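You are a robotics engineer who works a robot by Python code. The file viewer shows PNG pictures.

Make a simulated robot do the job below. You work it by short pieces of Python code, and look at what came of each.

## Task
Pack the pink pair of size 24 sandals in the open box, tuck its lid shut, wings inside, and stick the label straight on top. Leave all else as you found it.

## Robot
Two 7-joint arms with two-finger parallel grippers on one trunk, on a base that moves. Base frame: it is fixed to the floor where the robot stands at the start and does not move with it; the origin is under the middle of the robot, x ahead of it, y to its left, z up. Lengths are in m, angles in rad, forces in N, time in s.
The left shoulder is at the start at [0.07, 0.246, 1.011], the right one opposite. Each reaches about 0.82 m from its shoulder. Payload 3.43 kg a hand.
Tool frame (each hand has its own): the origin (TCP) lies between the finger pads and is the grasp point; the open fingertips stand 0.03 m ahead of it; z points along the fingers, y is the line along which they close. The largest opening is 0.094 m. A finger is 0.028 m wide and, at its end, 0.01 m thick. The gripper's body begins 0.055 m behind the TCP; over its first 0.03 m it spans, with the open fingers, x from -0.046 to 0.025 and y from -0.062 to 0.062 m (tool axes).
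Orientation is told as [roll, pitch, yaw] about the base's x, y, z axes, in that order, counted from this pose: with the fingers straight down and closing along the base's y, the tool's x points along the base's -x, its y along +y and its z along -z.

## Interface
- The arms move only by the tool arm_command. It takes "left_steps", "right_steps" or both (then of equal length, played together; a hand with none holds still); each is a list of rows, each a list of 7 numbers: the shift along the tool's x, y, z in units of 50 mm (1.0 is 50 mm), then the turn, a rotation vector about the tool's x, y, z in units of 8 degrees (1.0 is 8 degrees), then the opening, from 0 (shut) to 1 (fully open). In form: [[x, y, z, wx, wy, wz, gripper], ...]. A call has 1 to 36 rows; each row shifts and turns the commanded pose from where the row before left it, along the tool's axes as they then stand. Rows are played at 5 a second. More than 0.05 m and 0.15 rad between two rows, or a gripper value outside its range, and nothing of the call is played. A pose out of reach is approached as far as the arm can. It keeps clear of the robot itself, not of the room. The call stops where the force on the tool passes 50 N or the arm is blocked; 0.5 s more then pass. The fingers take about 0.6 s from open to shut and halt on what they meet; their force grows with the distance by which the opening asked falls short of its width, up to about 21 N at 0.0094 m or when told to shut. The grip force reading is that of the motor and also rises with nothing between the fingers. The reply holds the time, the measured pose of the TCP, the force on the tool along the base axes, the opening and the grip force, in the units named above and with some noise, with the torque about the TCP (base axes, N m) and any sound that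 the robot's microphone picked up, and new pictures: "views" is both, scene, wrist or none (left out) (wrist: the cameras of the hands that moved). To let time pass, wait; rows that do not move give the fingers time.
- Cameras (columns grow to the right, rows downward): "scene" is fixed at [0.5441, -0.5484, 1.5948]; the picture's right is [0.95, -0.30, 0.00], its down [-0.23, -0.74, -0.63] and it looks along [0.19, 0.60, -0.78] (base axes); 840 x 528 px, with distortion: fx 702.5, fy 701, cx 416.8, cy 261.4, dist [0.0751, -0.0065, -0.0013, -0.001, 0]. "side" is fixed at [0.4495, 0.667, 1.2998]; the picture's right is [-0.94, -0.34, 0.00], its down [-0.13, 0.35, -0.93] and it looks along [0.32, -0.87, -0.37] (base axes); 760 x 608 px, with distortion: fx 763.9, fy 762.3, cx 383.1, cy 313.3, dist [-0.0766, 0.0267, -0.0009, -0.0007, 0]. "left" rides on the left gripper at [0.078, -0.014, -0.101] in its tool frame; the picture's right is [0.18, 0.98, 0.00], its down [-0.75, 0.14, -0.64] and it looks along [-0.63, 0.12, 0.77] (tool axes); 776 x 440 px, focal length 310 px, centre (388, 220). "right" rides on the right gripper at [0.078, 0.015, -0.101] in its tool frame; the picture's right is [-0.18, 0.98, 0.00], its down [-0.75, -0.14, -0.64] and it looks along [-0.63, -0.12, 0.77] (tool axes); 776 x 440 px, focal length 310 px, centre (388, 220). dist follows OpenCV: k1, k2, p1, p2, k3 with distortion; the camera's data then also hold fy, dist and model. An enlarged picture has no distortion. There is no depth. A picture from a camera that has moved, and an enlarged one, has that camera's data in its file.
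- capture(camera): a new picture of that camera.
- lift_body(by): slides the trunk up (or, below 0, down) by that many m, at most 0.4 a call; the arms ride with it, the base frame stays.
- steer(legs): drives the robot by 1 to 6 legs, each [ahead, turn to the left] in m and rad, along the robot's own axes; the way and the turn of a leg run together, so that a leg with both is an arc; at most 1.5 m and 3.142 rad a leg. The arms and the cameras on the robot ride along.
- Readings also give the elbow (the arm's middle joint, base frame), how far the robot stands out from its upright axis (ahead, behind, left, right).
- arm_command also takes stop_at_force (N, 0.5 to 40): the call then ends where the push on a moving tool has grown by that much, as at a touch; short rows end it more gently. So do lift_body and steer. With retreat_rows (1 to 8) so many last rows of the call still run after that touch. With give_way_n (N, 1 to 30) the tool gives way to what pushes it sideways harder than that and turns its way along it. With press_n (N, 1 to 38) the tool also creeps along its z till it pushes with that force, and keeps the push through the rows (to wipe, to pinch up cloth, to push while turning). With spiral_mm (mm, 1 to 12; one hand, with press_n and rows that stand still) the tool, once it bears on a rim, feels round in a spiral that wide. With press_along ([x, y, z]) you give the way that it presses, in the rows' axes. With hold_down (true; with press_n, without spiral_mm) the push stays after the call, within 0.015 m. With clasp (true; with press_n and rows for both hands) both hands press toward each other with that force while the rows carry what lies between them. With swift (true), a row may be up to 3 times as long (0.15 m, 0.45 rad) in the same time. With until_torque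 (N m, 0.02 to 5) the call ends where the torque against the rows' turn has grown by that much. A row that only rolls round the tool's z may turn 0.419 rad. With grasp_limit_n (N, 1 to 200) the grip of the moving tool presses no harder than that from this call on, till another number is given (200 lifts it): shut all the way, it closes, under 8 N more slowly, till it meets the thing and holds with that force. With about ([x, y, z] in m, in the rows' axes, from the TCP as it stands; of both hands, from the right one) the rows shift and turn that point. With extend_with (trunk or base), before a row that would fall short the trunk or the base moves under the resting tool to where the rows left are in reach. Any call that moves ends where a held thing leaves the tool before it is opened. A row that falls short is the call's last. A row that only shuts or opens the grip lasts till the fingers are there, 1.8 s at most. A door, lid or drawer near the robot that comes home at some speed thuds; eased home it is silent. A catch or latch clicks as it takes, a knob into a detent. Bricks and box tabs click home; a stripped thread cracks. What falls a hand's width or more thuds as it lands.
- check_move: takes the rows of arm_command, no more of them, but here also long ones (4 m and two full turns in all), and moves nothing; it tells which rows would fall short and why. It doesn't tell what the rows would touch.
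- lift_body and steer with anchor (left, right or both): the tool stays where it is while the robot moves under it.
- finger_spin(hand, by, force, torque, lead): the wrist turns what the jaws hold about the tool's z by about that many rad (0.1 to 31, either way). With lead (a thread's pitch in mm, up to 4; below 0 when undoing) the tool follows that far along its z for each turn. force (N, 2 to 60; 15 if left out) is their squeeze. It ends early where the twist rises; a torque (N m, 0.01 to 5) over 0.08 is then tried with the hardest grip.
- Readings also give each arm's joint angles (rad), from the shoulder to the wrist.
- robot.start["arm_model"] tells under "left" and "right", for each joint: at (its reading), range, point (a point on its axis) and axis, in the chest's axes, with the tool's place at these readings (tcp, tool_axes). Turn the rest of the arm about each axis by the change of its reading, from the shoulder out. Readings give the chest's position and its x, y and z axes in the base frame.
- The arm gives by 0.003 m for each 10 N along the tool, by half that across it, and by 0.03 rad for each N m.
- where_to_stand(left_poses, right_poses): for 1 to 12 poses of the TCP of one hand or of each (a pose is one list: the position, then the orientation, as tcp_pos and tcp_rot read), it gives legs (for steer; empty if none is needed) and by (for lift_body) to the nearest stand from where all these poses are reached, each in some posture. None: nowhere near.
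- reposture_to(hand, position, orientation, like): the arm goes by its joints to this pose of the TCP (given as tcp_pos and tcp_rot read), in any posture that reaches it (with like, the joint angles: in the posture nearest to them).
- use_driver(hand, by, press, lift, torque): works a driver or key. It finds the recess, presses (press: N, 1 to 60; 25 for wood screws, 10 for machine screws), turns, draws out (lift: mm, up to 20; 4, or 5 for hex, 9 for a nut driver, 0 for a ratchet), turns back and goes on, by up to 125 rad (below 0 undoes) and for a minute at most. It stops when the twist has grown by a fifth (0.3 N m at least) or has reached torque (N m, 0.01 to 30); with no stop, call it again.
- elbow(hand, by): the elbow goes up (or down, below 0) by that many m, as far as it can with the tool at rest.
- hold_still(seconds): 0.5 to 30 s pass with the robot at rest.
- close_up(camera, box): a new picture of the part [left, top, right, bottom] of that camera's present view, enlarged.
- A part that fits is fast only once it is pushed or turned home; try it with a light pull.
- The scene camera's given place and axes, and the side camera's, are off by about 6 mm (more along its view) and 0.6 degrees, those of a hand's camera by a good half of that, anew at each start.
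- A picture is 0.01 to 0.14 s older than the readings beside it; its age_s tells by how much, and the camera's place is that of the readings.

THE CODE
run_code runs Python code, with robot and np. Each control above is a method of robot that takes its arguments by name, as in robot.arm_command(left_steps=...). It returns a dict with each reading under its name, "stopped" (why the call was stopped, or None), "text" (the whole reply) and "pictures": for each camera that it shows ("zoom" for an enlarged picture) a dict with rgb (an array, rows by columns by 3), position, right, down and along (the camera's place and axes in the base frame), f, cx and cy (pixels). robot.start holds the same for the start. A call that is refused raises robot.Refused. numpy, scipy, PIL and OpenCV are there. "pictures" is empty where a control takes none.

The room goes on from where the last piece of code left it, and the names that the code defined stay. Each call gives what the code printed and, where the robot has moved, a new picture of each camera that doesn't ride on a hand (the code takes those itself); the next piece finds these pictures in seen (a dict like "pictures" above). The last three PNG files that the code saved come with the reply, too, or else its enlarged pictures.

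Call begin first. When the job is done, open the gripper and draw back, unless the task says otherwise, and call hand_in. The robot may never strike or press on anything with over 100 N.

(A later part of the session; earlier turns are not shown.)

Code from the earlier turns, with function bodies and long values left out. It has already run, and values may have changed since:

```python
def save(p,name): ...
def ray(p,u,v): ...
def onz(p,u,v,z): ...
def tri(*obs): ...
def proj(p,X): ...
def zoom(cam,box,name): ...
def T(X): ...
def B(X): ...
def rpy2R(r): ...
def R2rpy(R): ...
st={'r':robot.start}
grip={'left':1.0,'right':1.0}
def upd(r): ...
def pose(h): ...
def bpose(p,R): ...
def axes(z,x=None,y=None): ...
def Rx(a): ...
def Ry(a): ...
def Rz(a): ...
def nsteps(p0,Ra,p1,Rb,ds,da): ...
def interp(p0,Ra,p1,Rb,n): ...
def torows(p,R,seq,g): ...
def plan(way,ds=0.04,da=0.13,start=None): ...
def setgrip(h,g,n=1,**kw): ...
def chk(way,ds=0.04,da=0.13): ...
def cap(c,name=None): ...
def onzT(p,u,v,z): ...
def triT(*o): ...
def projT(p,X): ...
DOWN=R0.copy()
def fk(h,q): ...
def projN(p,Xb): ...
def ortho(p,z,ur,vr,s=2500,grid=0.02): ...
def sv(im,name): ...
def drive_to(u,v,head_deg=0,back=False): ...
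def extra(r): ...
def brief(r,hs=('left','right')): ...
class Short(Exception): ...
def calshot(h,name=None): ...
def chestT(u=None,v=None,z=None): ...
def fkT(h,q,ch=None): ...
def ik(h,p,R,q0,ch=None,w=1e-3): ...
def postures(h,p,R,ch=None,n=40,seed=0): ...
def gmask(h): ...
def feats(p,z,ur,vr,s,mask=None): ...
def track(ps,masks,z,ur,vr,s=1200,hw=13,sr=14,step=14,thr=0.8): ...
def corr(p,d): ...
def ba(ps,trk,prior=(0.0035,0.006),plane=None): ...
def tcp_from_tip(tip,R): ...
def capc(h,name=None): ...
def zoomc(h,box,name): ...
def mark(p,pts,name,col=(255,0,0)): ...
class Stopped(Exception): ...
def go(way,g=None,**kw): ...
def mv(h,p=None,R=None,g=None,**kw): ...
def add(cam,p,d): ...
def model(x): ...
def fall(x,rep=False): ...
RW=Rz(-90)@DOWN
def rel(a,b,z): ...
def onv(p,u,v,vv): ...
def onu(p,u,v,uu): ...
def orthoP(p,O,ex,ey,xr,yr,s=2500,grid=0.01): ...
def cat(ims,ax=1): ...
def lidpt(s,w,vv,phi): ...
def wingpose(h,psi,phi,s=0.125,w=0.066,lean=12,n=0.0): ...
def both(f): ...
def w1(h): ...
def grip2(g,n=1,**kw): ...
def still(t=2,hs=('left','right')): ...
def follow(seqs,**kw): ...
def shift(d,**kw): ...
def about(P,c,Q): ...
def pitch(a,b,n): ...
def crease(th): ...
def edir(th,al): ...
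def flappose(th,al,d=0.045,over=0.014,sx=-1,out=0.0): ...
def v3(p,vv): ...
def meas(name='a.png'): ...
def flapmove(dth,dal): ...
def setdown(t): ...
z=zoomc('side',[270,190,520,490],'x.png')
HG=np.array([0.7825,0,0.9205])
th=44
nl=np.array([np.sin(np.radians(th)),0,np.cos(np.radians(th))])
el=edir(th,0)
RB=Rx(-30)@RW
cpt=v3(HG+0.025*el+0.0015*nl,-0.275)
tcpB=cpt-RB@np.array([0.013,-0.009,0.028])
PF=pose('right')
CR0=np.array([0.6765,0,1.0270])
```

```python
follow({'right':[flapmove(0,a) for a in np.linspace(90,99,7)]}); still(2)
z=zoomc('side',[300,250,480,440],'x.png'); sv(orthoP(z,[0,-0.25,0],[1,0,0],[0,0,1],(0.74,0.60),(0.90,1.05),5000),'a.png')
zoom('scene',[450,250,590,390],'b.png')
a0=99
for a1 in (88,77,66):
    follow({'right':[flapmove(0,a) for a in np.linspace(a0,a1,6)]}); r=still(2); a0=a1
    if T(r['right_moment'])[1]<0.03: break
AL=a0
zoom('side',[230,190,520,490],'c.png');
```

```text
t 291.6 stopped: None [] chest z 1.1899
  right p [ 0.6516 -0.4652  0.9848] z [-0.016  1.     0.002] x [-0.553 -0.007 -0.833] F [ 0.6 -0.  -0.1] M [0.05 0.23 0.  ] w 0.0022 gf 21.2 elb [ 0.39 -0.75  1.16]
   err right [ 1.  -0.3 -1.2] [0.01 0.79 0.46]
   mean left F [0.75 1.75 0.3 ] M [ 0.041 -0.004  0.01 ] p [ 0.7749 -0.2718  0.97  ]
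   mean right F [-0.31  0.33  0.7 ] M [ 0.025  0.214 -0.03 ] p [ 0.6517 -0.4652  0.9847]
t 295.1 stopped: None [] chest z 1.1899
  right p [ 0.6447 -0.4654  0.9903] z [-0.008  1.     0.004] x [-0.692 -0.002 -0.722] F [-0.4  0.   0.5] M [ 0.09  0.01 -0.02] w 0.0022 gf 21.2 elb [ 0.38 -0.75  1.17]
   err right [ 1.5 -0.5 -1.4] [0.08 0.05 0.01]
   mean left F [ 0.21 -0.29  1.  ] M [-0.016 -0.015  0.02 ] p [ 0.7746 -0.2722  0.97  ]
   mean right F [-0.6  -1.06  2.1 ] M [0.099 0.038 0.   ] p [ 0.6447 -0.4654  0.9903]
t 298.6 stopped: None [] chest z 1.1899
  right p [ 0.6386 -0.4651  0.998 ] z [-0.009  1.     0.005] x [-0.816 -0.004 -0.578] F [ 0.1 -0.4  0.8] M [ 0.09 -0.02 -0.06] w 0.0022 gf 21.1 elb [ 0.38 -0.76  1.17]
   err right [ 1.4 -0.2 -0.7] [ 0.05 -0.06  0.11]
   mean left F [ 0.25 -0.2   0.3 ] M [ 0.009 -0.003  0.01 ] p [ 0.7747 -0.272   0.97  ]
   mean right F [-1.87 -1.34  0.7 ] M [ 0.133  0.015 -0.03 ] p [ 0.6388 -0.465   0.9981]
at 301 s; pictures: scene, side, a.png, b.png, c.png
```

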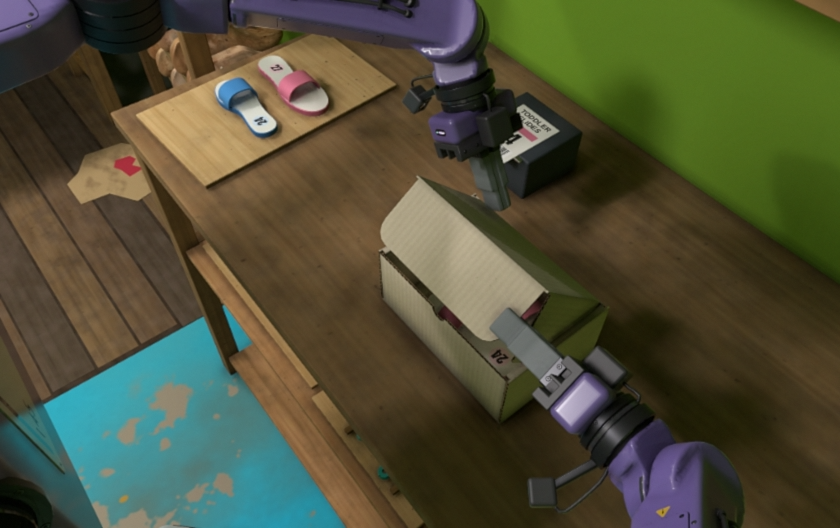

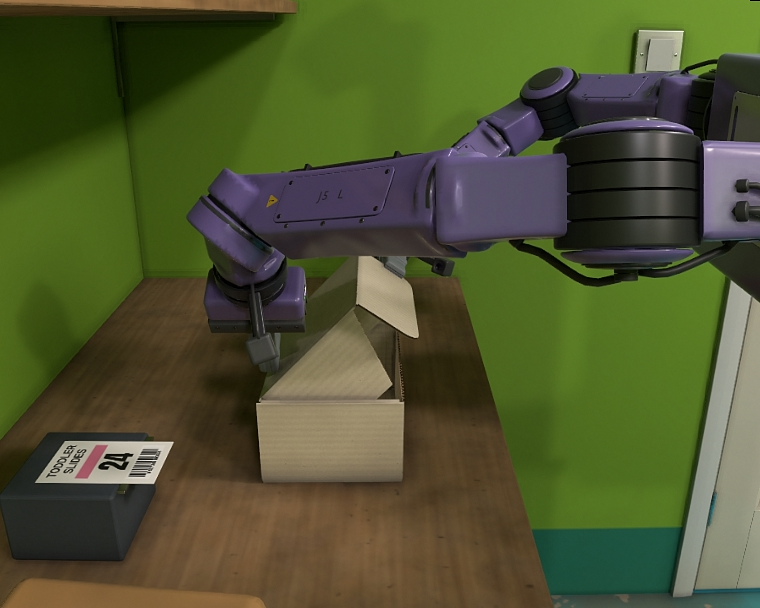

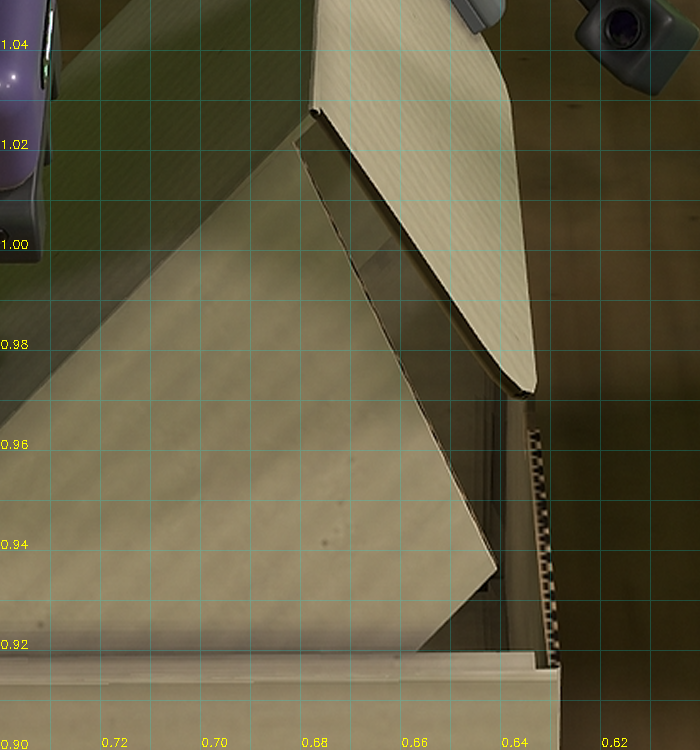

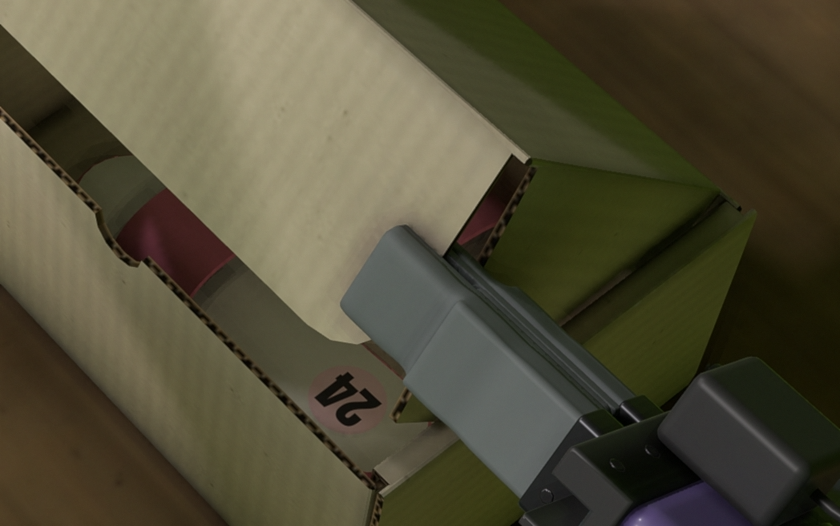

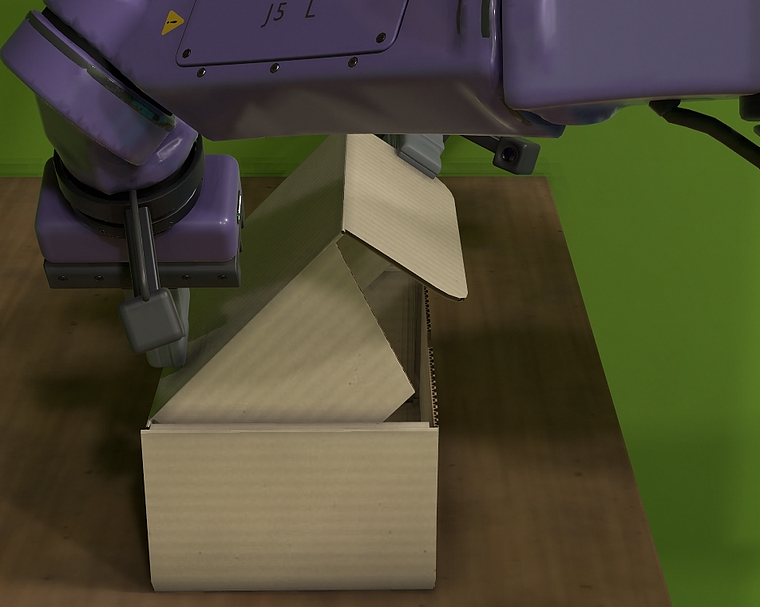

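```python
follow({'right':[flapmove(0,a) for a in np.linspace(AL,100,11)]}); still(1)
follow({'right':[flapmove(0,a) for a in np.linspace(100,98.5,3)]}); still(1)
HG=np.array([0.7825,0,0.9200])
follow({'right':[flapmove(t,98.5) for t in np.linspace(0,10,11)]}); still(2)
z=zoomc('side',[300,280,480,440],'x.png'); sv(orthoP(z,[0,-0.25,0],[1,0,0],[0,0,1],(0.74,0.60),(0.90,1.05),5000),'a.png')
zoom('scene',[370,220,620,430],'b.png');cap('right','c.png');
```

```text
t 303.0 stopped: None [] chest z 1.1899
  right p [ 0.6532 -0.4647  0.9848] z [-0.014  1.     0.   ] x [-0.538 -0.008 -0.843] F [-0.2 -0.  -0.1] M [-0.01  0.36  0.11] w 0.0021 gf 21.3 elb [ 0.39 -0.75  1.16]
   err right [ 1.9  0.2 -0.7] [-0.07  0.76  0.37]
   mean left F [1.03 0.48 0.4 ] M [0.038 0.018 0.   ] p [ 0.7749 -0.2718  0.9701]
   mean right F [-1.27 -1.13 -0.3 ] M [-0.009  0.355  0.07 ] p [ 0.6534 -0.4647  0.9848]
t 304.9 stopped: None [] chest z 1.1899
  right p [ 0.6501 -0.4658  0.9847] z [-0.012  1.     0.001] x [-0.551 -0.006 -0.834] F [ 1.1 -0.7 -0.2] M [0.02 0.14 0.03] w 0.0018 gf 20.6 elb [ 0.38 -0.75  1.16]
   err right [-0.1 -0.9 -1.5] [-0.02  0.18  0.24]
   mean left F [-0.25  0.2  -0.3 ] M [-0.016 -0.015 -0.01 ] p [ 0.7749 -0.2722  0.9699]
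   mean right F [ 0.57 -1.06  0.2 ] M [ 0.039  0.135 -0.01 ] p [ 0.6498 -0.4656  0.9844]
t 308.2 stopped: None [] chest z 1.1899
  right p [ 0.641  -0.4661  0.9603] z [-0.02   1.     0.004] x [-0.401 -0.004 -0.916] F [-0.6 -0.2  1. ] M [0.12 0.12 0.07] w 0.0018 gf 21.2 elb [ 0.38 -0.75  1.15]
   err right [ 0.2 -1.2 -1.9] [0.2  0.38 0.66]
   mean left F [-0.28  0.1   0.3 ] M [-0.009  0.003 -0.01 ] p [ 0.7748 -0.272   0.9698]
   mean right F [0.51 0.24 0.7 ] M [0.108 0.12  0.06 ] p [ 0.641  -0.4661  0.9602]
at 310 s; pictures: scene, side, a.png, b.png, c.png
```

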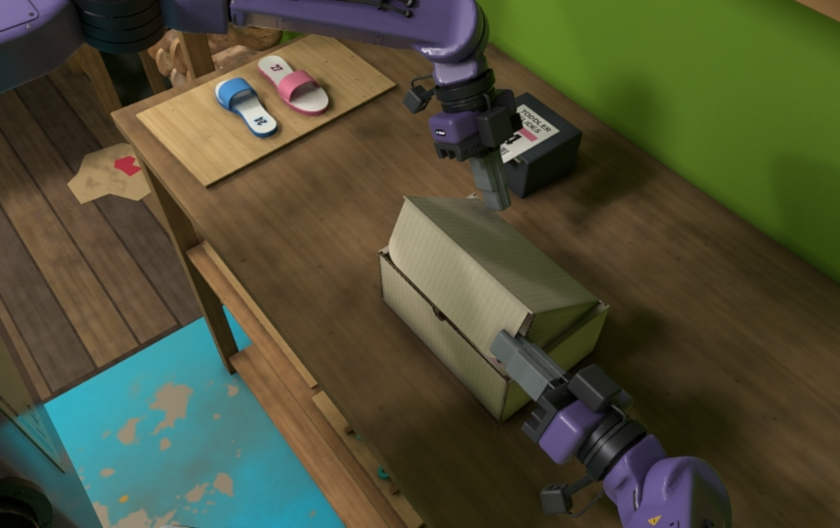

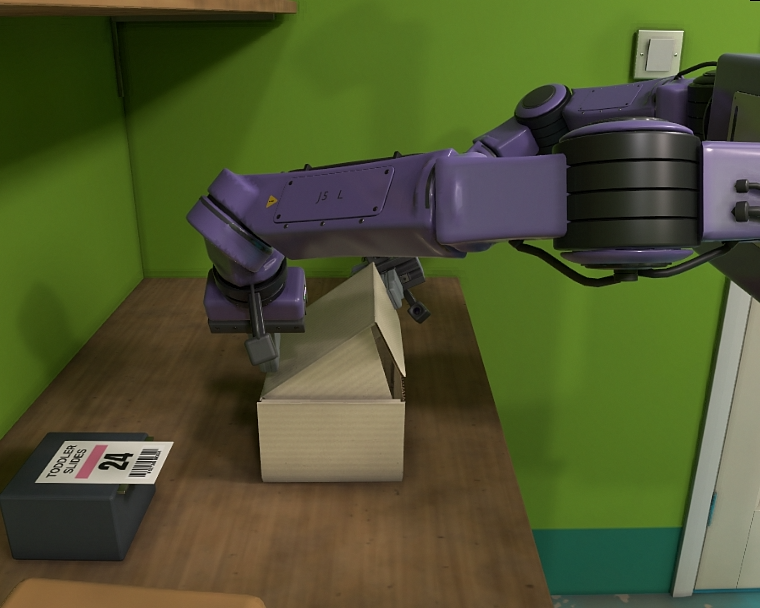

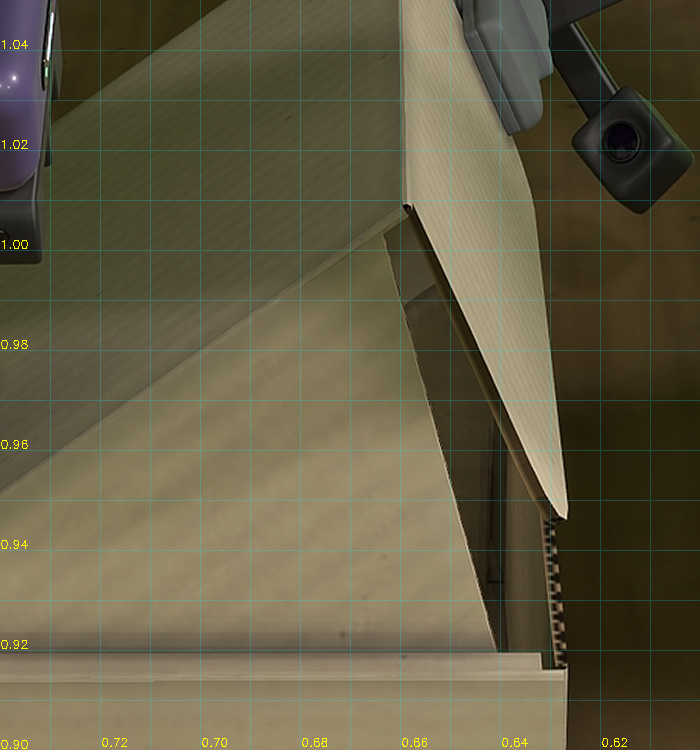

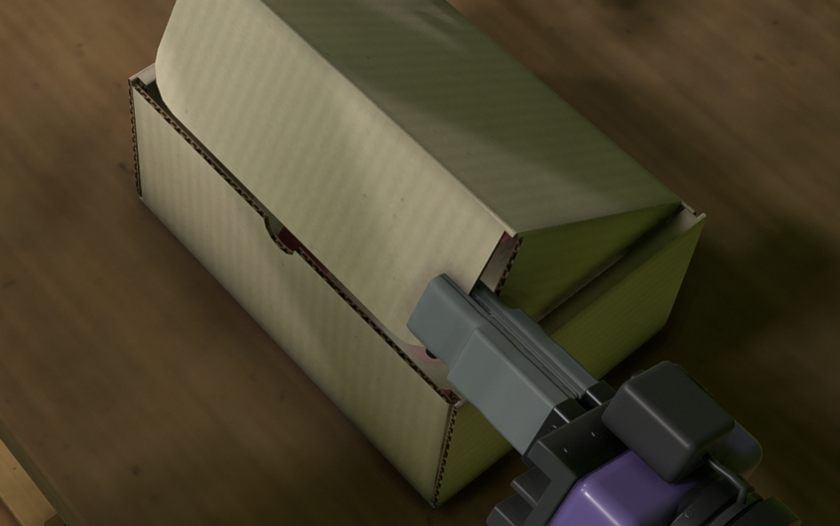

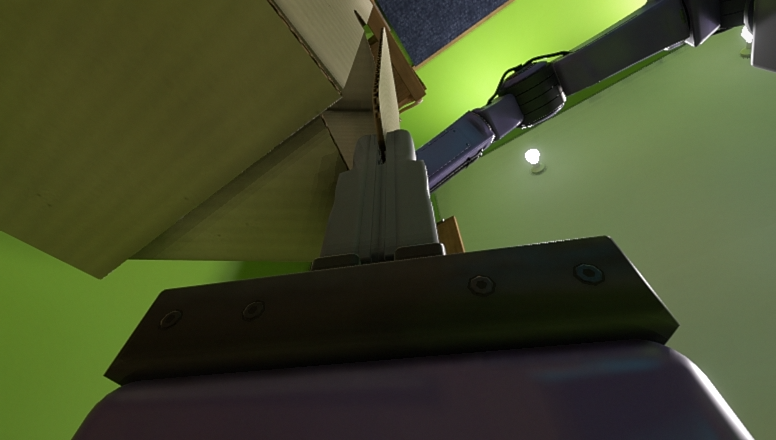

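```python
follow({'right':[flapmove(10,a) for a in np.linspace(98.5,94.5,4)]}); still(1)
def pinch(C,th,al,a=0.052,d=0.052,vv=-0.345,tipz=0.028):
    C=v3(C,vv); l=-edir(th,0); f=edir(th,al)
    nl=np.array([np.sin(np.radians(th)),0,np.cos(np.radians(th))]); x=np.radians(th-al); nf=np.array([np.sin(x),0,np.cos(x)])
    A=C+a*l+0.0014*nl; Bp=C+d*f+0.0014*nf
    y=(A-Bp); w=np.linalg.norm(y); y/=w
    R=np.column_stack([[0,1,0],y,np.cross([0,1,0],y)])
    return (A+Bp)/2-tipz*R[:,2],R,w
C=np.array([0.6585,0,1.008])
pp,pR,pw=pinch(C,35.5,97); print(pp,pR,pw)
mv('left',tcpB+0.03*nl,RB,ds=0.01)
go({'left':[([0.76,-0.29,1.07],Rx(-15)@RW),(pp-0.06*pR[:,2],pR)]},g=0.92,ds=0.025,grasp_limit_n=200)
z=zoomc('side',[250,200,480,440],'a.png'); pl=capc('left')
mark(pl,[v3(C,-0.25),v3(C,-0.345),v3(C,-0.457)],'b.png')
print(st['r']['left_joint angles'])
```

```text
t 311.3 stopped: None [] chest z 1.1899
  right p [ 0.6395 -0.4649  0.963 ] z [-0.01   1.     0.003] x [-0.463 -0.002 -0.886] F [-0.   0.2  0. ] M [ 0.03  0.08 -0.01] w 0.0018 gf 20.9 elb [ 0.38 -0.75  1.16]
   err right [ 1.8 -0.  -0.6] [0.13 0.34 0.1 ]
   mean left F [0.21 0.56 0.2 ] M [ 0.009 -0.003  0.01 ] p [ 0.7748 -0.272   0.9698]
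   mean right F [-0.06  0.13  0.3 ] M [0.129 0.091 0.   ] p [ 0.6394 -0.4649  0.9631]
[ 0.6608 -0.345   0.9982] [[ 0.      0.9744  0.225 ]
 [ 1.      0.      0.    ]
 [ 0.      0.225  -0.9744]] 0.0710095610326459
t 313.4 stopped: None [] chest z 1.1899
  left p [ 0.7954 -0.2735  0.991 ] z [-0.    -0.504 -0.864] x [ 0.009  0.864 -0.504] F [ 0.1  0.5 -0.1] M [ 0.05  0.   -0.02] w 0.0 gf 9.7 elb [ 0.49 -0.03  1.2 ]
t 316.0 stopped: None [] chest z 1.1889
  left p [ 0.6486 -0.3449  1.0565] z [ 0.225  0.001 -0.974] x [-0.004  1.     0.   ] F [ 0.2 -0.8  0.7] M [0.02 0.   0.  ] w 0.0866 gf 0.0 elb [ 0.45 -0.06  1.34]
[2.166, 0.002, 1.028, 1.429, -0.709, -1.339, 0.037]
at 316 s; pictures: scene, side, a.png, b.png
```

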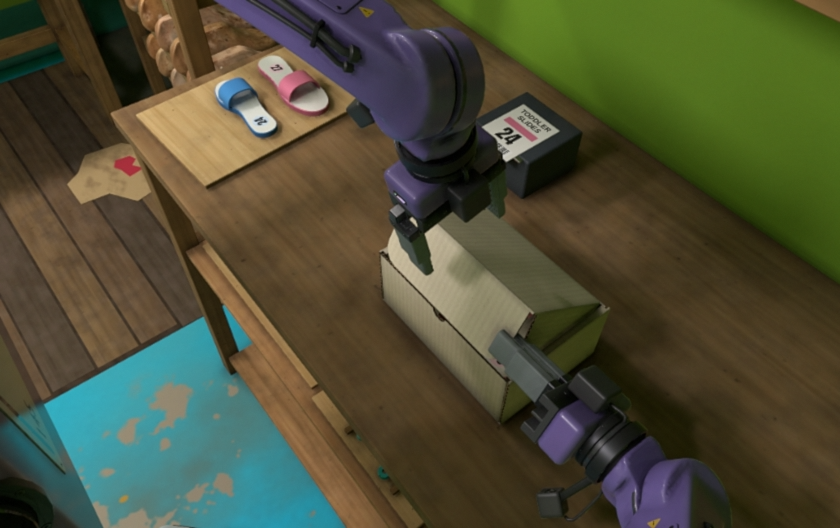

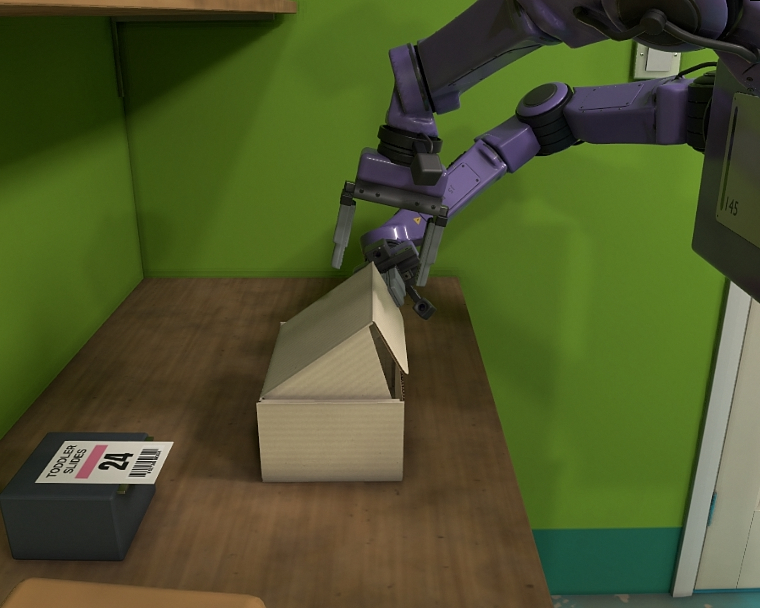

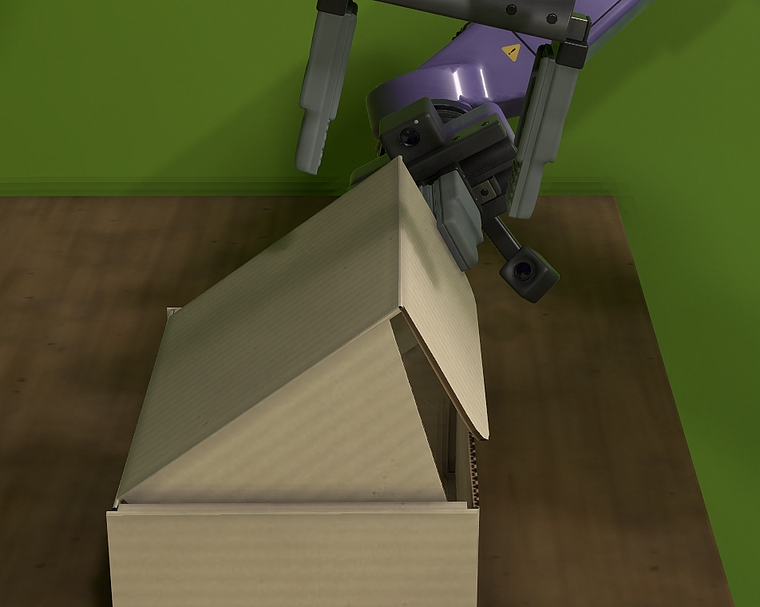

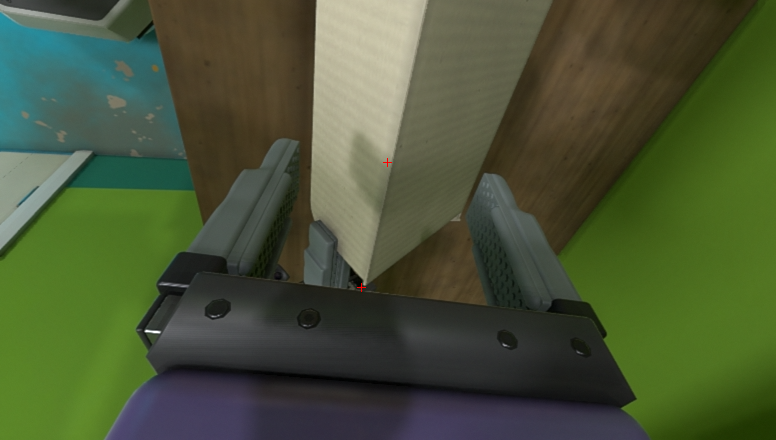

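```python
print(onv(z,401,307,-0.2505),onv(z,399,157,-0.4575))
C=np.array([0.6603,0,1.009])
pp,pR,pw=pinch(C,36,97)
mv('left',pp-0.015*pR[:,2],pR,ds=0.01)
r=mv('left',pp,pR,ds=0.003)
mv('left',pp,pR)
zoom('side',[320,250,450,400],'a.png')
setgrip('left',(pw+0.002)/0.094,n=3); still(1)
zoom('side',[320,250,450,400],'b.png'); cap('left','c.png');
```

```text
[ 0.6605 -0.2505  1.0094] [ 0.6636 -0.4575  1.0092]
t 317.6 stopped: None [] chest z 1.189
  left p [ 0.6589 -0.3471  1.0147] z [ 0.211  0.002 -0.977] x [-0.004  1.     0.001] F [-0.4  1.2  0.7] M [-0.04 -0.03  0.  ] w 0.0866 gf 0.0 elb [ 0.46 -0.07  1.32]
t 319.1 stopped: None [] chest z 1.189
  left p [ 0.6622 -0.3434  0.9978] z [ 0.219  0.002 -0.976] x [0.005 1.    0.003] F [-0.5  1.2  0.5] M [0.   0.   0.03] w 0.0866 gf 0.2 elb [ 0.47 -0.08  1.31]
t 319.9 stopped: None [] chest z 1.1922
  left p [ 0.6622 -0.3448  1.0001] z [ 0.221  0.001 -0.975] x [0.005 1.    0.002] F [-0.3 -0.1 -0.1] M [0.01 0.02 0.01] w 0.0866 gf 0.1 elb [ 0.47 -0.08  1.31]
t 320.9 stopped: None [] chest z 1.1922
  left p [ 0.6623 -0.345   0.9999] z [ 0.221  0.001 -0.975] x [0.005 1.    0.002] F [ 0.1 -0.  -0.1] M [-0.01  0.    0.03] w 0.0732 gf 0.0 elb [ 0.47 -0.08  1.31]
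   mean left F [-0.14  0.48  0.3 ] M [ 0.012 -0.026 -0.05 ] p [ 0.6623 -0.345   1.    ]
   mean right F [ 0.81 -0.4   0.5 ] M [0.101 0.101 0.   ] p [ 0.6397 -0.4649  0.9631]
at 322 s; pictures: scene, side, a.png, b.png, c.png
```

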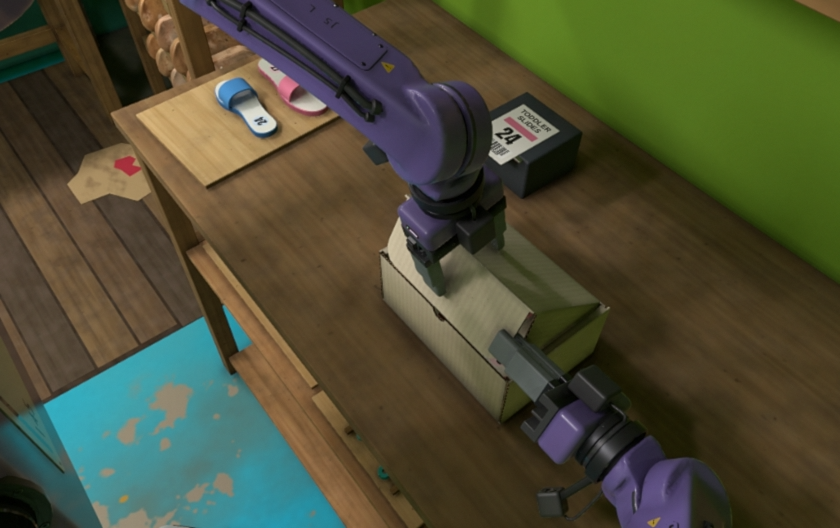

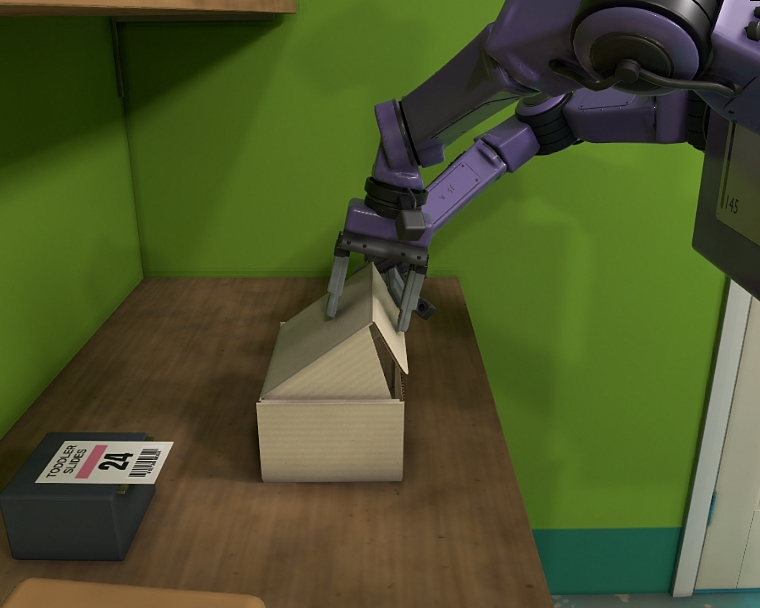

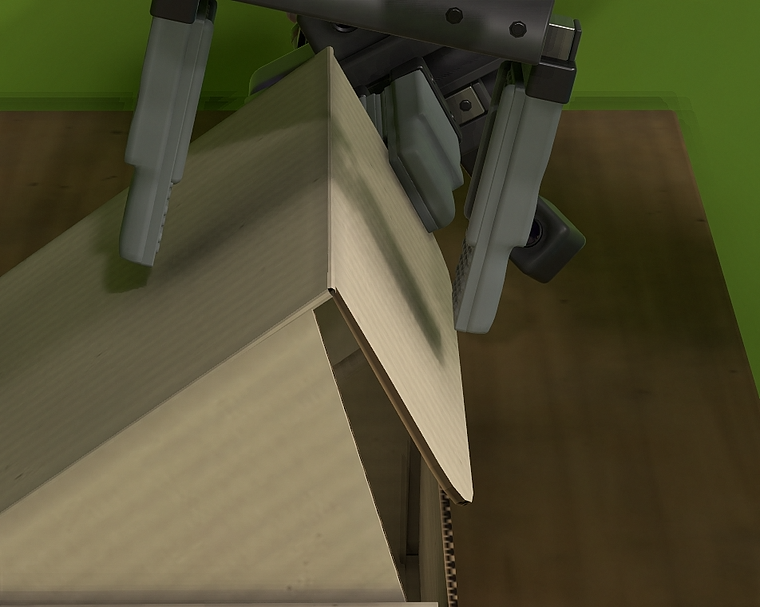

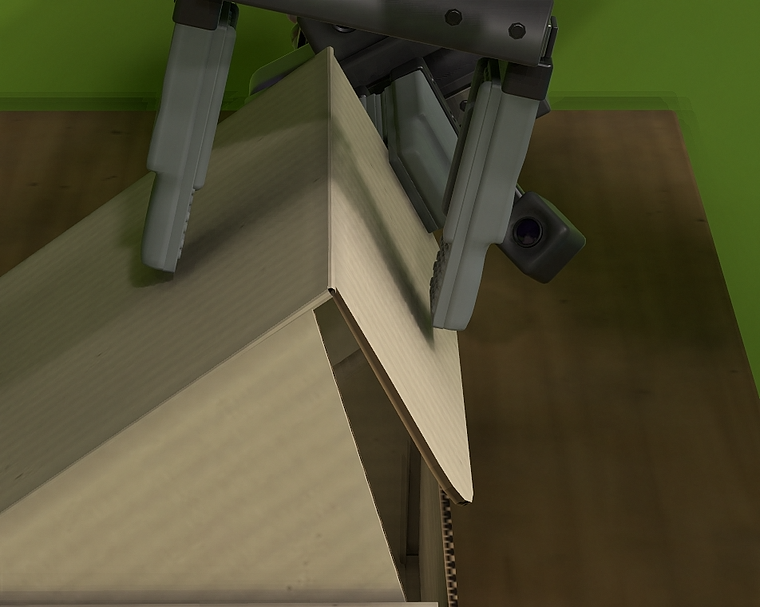

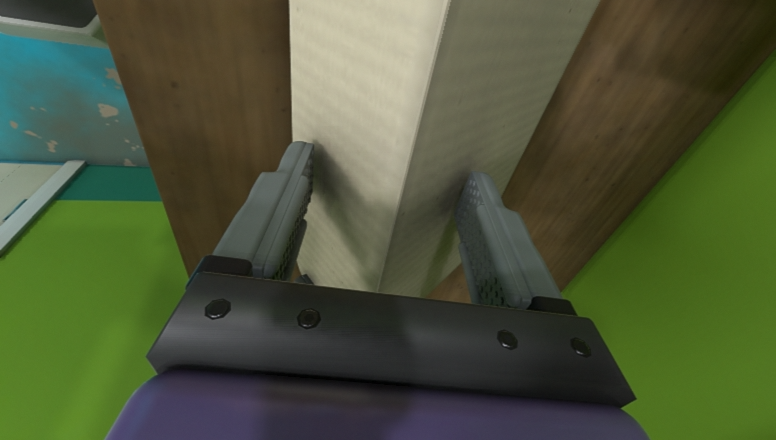

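```python
setgrip('left',0.0675/0.094,n=3); still(1)
zoom('side',[320,250,450,400],'a.png')
p,R=pose('right'); nf=np.array([np.sin(np.radians(-61)),0,np.cos(np.radians(-61))])
d=R.T@(nf*0.002)/0.05
grip['right']=0.009/0.094
r=upd(robot.arm_command(right_steps=[[*map(float,d),0,0,0,grip['right']]]+[[0,0,0,0,0,0,grip['right']]]*3)); brief(r); still(1)
zoom('side',[320,250,450,400],'b.png')
p,R=pose('right')
mv('right',p+[0,-0.035,0],R,ds=0.005); still(1)
zoom('side',[250,250,450,450],'c.png');
```

```text
t 322.9 stopped: None [] chest z 1.1922
  left p [ 0.662  -0.3443  1.0005] z [ 0.218 -0.004 -0.976] x [ 0.002  1.    -0.004] F [1.3 0.3 0.5] M [-0.02 -0.08 -0.02] w 0.0675 gf 0.6 elb [ 0.47 -0.07  1.31]
   mean left F [0.83 0.23 1.3 ] M [-0.012 -0.091  0.01 ] p [ 0.662  -0.3443  1.0005]
   mean right F [-0.68 -0.39  0.3 ] M [0.057 0.096 0.02 ] p [ 0.6395 -0.4648  0.9629]
t 324.8 stopped: None [] chest z 1.1922
  left p [ 0.6616 -0.3441  1.0005] z [ 0.216 -0.004 -0.976] x [ 0.002  1.    -0.004] F [-1.8  0.6  1.6] M [-0.04  0.01  0.03] w 0.068 gf 0.8 elb [ 0.47 -0.07  1.31]
  right p [ 0.6369 -0.4653  0.9645] z [-0.013  1.    -0.004] x [-0.459 -0.009 -0.888] F [ 0.8  0.  -0.3] M [0.02 0.02 0.  ] w 0.0082 gf 0.9 elb [ 0.38 -0.75  1.15]
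   mean left F [-1.32 -0.69  2.1 ] M [-0.021  0.029  0.   ] p [ 0.6617 -0.344   1.0005]
   mean right F [ 0.61  0.2  -0.1 ] M [ 0.022  0.003 -0.02 ] p [ 0.6368 -0.4653  0.9645]
t 327.7 stopped: None [] chest z 1.1922
  right p [ 0.6363 -0.4999  0.9642] z [-0.013  1.    -0.004] x [-0.457 -0.009 -0.889] F [-0.5  0.1 -0.4] M [-0.03 -0.01  0.  ] w 0.0083 gf 0.1 elb [ 0.37 -0.76  1.15]
   mean left F [-1.06 -0.57  1.  ] M [-0.024  0.051  0.03 ] p [ 0.6617 -0.3443  1.0005]
   mean right F [ 0.18  0.79 -0.1 ] M [ 0.015 -0.016 -0.02 ] p [ 0.6363 -0.4998  0.9642]
at 329 s; pictures: scene, side, a.png, b.png, c.png
```

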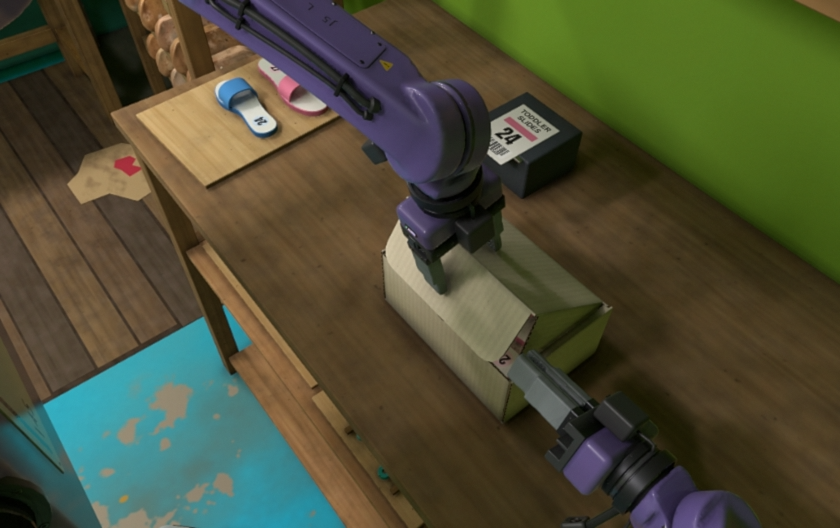

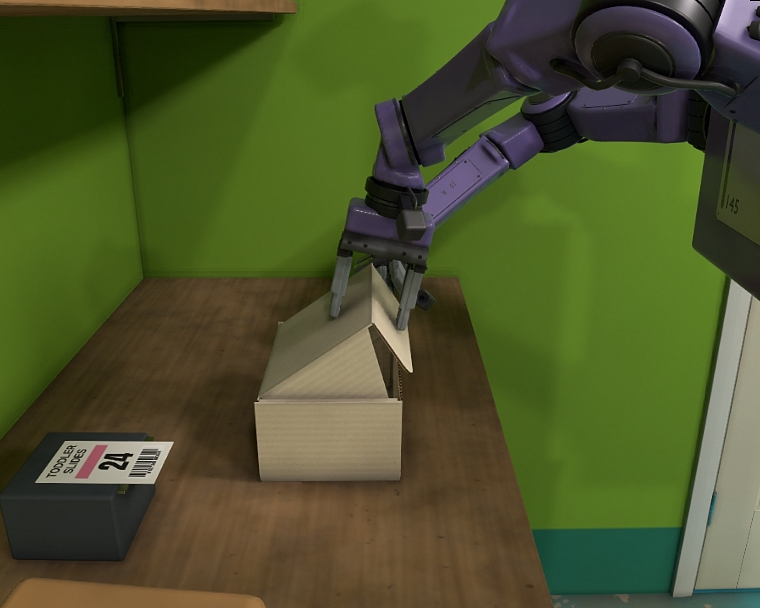

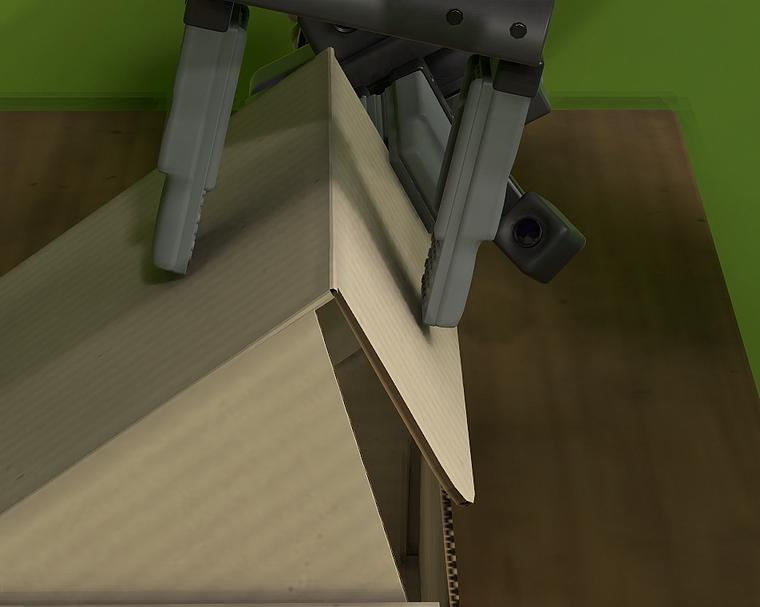

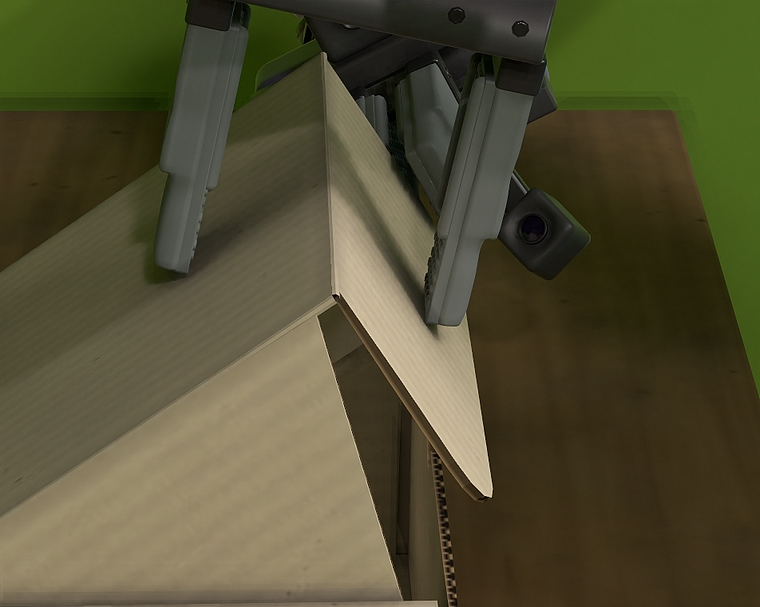

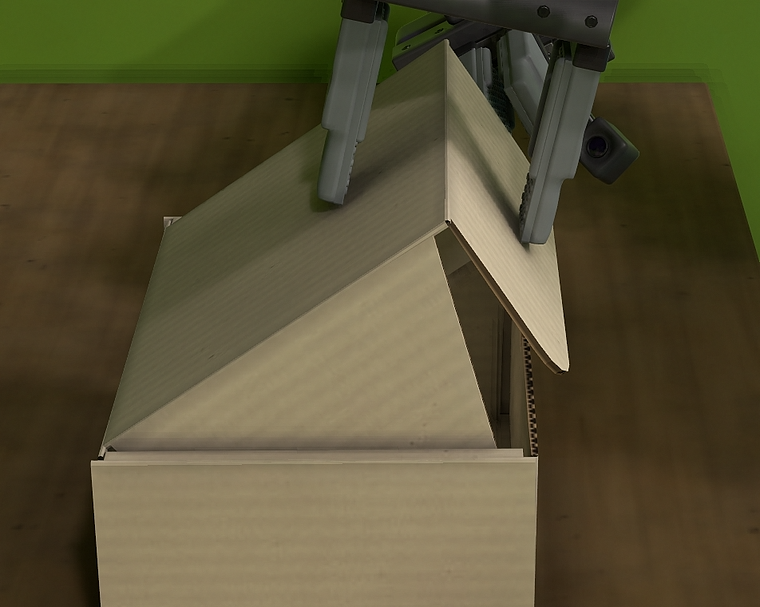

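```python
p,R=pose('right')
mv('right',p+[0,-0.07,0.03],R,ds=0.02)
def side_ortho(name,ur=(0.74,0.60),zr=(0.90,1.04),box=[300,280,480,440],vv=-0.2525):
    z=zoomc('side',box,'x.png'); im=orthoP(z,[0,vv,0],[1,0,0],[0,0,1],ur,zr,5000); sv(im,name); return im
i0=side_ortho('a.png')
def tips():
    p,R=pose('left');w=st['r']['left_grip_width']; return p+R@[0,w/2,0.028],p+R@[0,-w/2,0.028]
print(tips())
C=np.array([0.660,0,1.0075]); TH_=34.7
def squeeze(al0,al1,extra=0.001,n=4):
    a=pinch(C,TH_,al0,0.047,0.047);b=pinch(C,TH_,al1,0.047,0.047)
    g=(b[2]-extra)/0.094; grip['left']=g
    print('w',a[2],b[2])
    rows=torows(a[0],a[1],[(b[0],b[1])],g)+[[0,0,0,0,0,0,g]]*n
    r=upd(robot.arm_command(left_steps=rows)); brief(r,['left']); still(1,['left'])
squeeze(91,98)
i1=side_ortho('x.png'); sv(cat([i0,i1]),'b.png')
```

```text
t 330.1 stopped: None [] chest z 1.1922
  right p [ 0.6366 -0.5694  0.9934] z [-0.012  1.    -0.004] x [-0.457 -0.01  -0.889] F [-0.8 -0.   0.5] M [-0.02 -0.02 -0.01] w 0.0083 gf 0.1 elb [ 0.35 -0.77  1.17]
(array([ 0.7008, -0.3441,  0.9805]), array([ 0.6349, -0.344 ,  0.9659]))
w 0.06788257210181767 0.06378273554973145
t 331.1 stopped: None [] chest z 1.1922
  left p [ 0.6618 -0.3454  0.9999] z [ 0.273 -0.002 -0.962] x [ 0.001  1.    -0.002] F [-0.4 -0.2  1.1] M [-0.01  0.03  0.01] w 0.0626 gf 0.9 elb [ 0.46 -0.08  1.32]
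   mean left F [-2.02  0.31  2.7 ] M [-0.031  0.033  0.01 ] p [ 0.6618 -0.3454  0.9999]
at 332 s; pictures: scene, side, a.png, x.png, b.png
```

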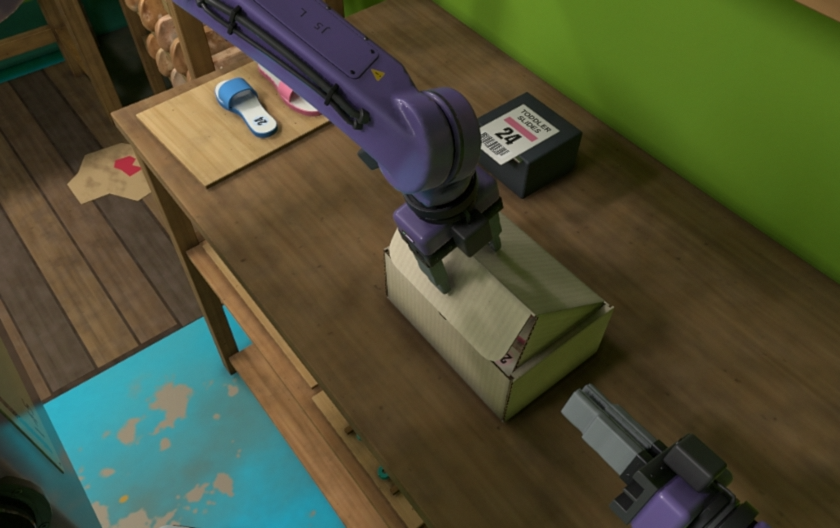

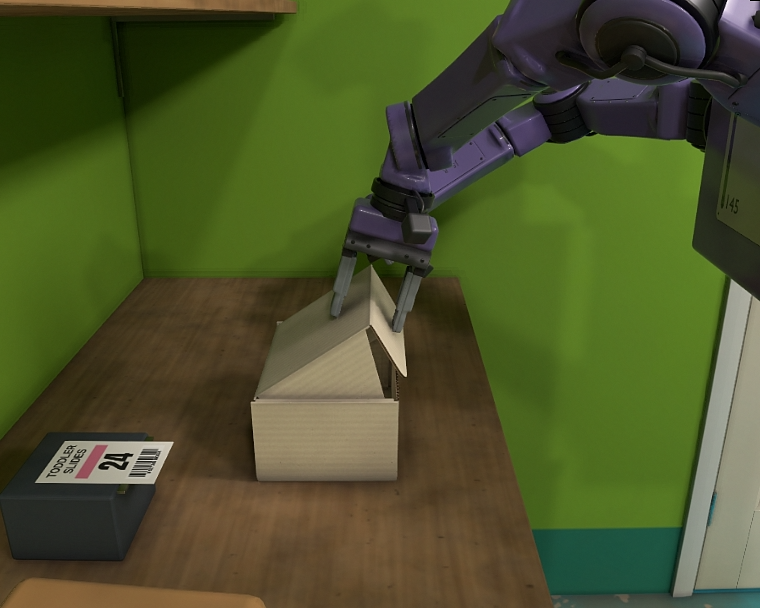

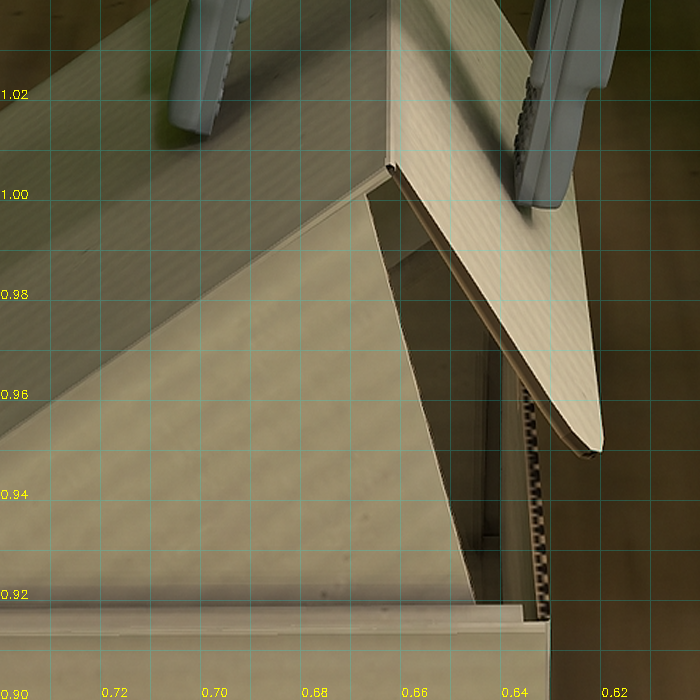

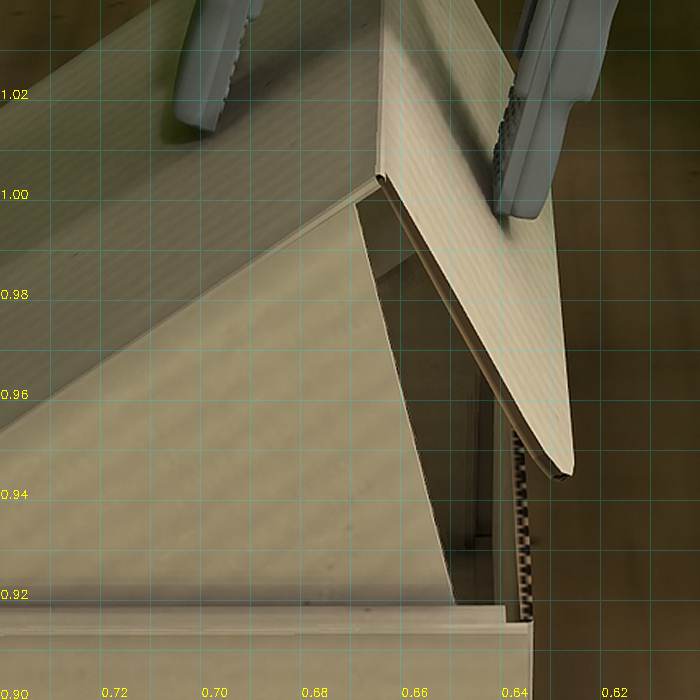

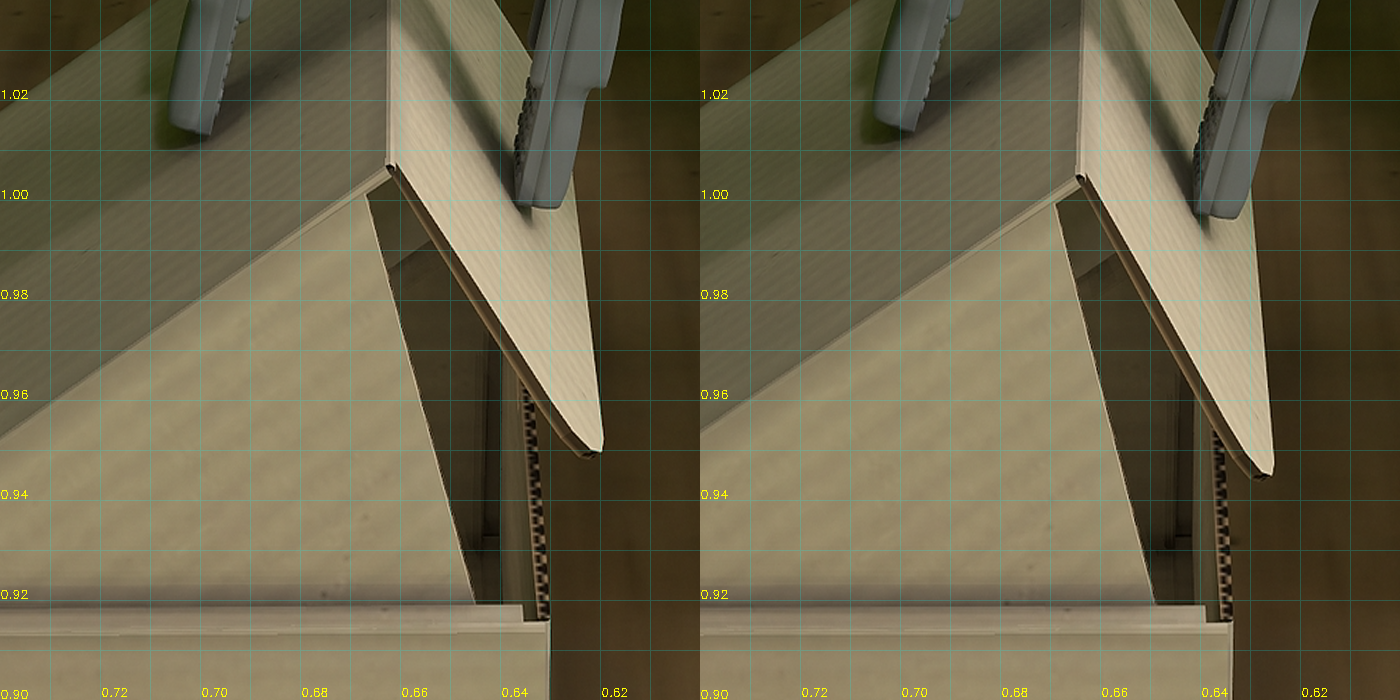

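```python
RBR=Ry(-12)@Rx(30)@Rz(90)@DOWN; print(RBR)
z=zoomc('side',[240,300,440,490],'a.png')
edge=np.array([0.7925,-0.405,0.9205])
tcpR=edge-RBR@np.array([0,0.0102,0.012]) if RBR[0,1]<0 else edge-RBR@np.array([0,-0.0102,0.012])
print(tcpR)
way=[([0.66,-0.59,1.03],axes([0,0.8,-0.6],x=[-0.7,-0.4,-0.5])),([0.77,-0.55,1.01],RBR),(tcpR+[0.018,-0.02,0.04],RBR),(tcpR+[0.012,0,0],RBR)]
q=np.array(st['r']['right_joint angles'])
for i,(a,A) in enumerate(plan({'right':way},ds=0.02,da=0.1)['right']):
    q,e=ik('right',a,A,q)
    if i%3==0: print(i,a.round(3),A[:,2].round(2),A[:,0].round(2),q.round(2),round(e,4),fkT('right',q)[2][3].round(2))
chk({'right':way});
```

```text
[[ 0.104  -0.9781  0.1801]
 [-0.866   0.      0.5   ]
 [-0.4891 -0.2079 -0.8471]]
[ 0.8003 -0.411   0.9328]
0 [ 0.64  -0.572  0.998] [ 0.    1.   -0.08] [-0.49 -0.07 -0.87] [ 1.57  1.1   1.02  1.31  0.67 -1.67 -1.07] 0.0 [ 0.35 -0.78  1.18]
3 [ 0.648 -0.58   1.012] [ 0.02  0.95 -0.32] [-0.61 -0.24 -0.76] [ 1.77  1.14  0.94  1.39  0.39 -1.51 -0.84] 0.0 [ 0.34 -0.78  1.2 ]
6 [ 0.657 -0.587  1.025] [ 0.01  0.85 -0.53] [-0.71 -0.37 -0.6 ] [ 1.96  1.12  0.85  1.42  0.15 -1.46 -0.56] 0.0 [ 0.34 -0.78  1.23]
9 [ 0.68  -0.583  1.026] [ 0.    0.75 -0.66] [-0.61 -0.52 -0.59] [ 1.98  1.02  0.85  1.36  0.03 -1.44 -0.6 ] 0.0 [ 0.36 -0.76  1.24]
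12 [ 0.71  -0.572  1.021] [ 0.04  0.66 -0.75] [-0.39 -0.68 -0.62] [ 1.95  0.92  0.89  1.29 -0.08 -1.38 -0.8 ] 0.0 [ 0.38 -0.75  1.25]
15 [ 0.74  -0.561  1.015] [ 0.1   0.58 -0.81] [-0.14 -0.8  -0.59] [ 1.92  0.83  0.93  1.23 -0.21 -1.3  -1.01] 0.0 [ 0.4  -0.73  1.25]
18 [ 0.77 -0.55  1.01] [ 0.18  0.5  -0.85] [ 0.1  -0.87 -0.49] [ 1.89  0.76  0.96  1.18 -0.35 -1.2  -1.22] 0.0 [ 0.42 -0.71  1.25]
21 [ 0.791 -0.499  0.994] [ 0.18  0.5  -0.85] [ 0.1  -0.87 -0.49] [ 1.82  0.61  0.98  1.09 -0.34 -1.14 -1.2 ] 0.0 [ 0.44 -0.68  1.24]
24 [ 0.811 -0.448  0.978] [ 0.18  0.5  -0.85] [ 0.1  -0.87 -0.49] [ 1.74  0.45  1.    0.94 -0.32 -1.12 -1.19] 0.0 [ 0.47 -0.64  1.22]
27 [ 0.814 -0.418  0.946] [ 0.18  0.5  -0.85] [ 0.1  -0.87 -0.49] [ 1.67  0.37  1.    0.88 -0.34 -1.06 -1.2 ] 0.0 [ 0.47 -0.61  1.21]
every row is in reach
at 332 s; pictures: scene, side, a.png
```

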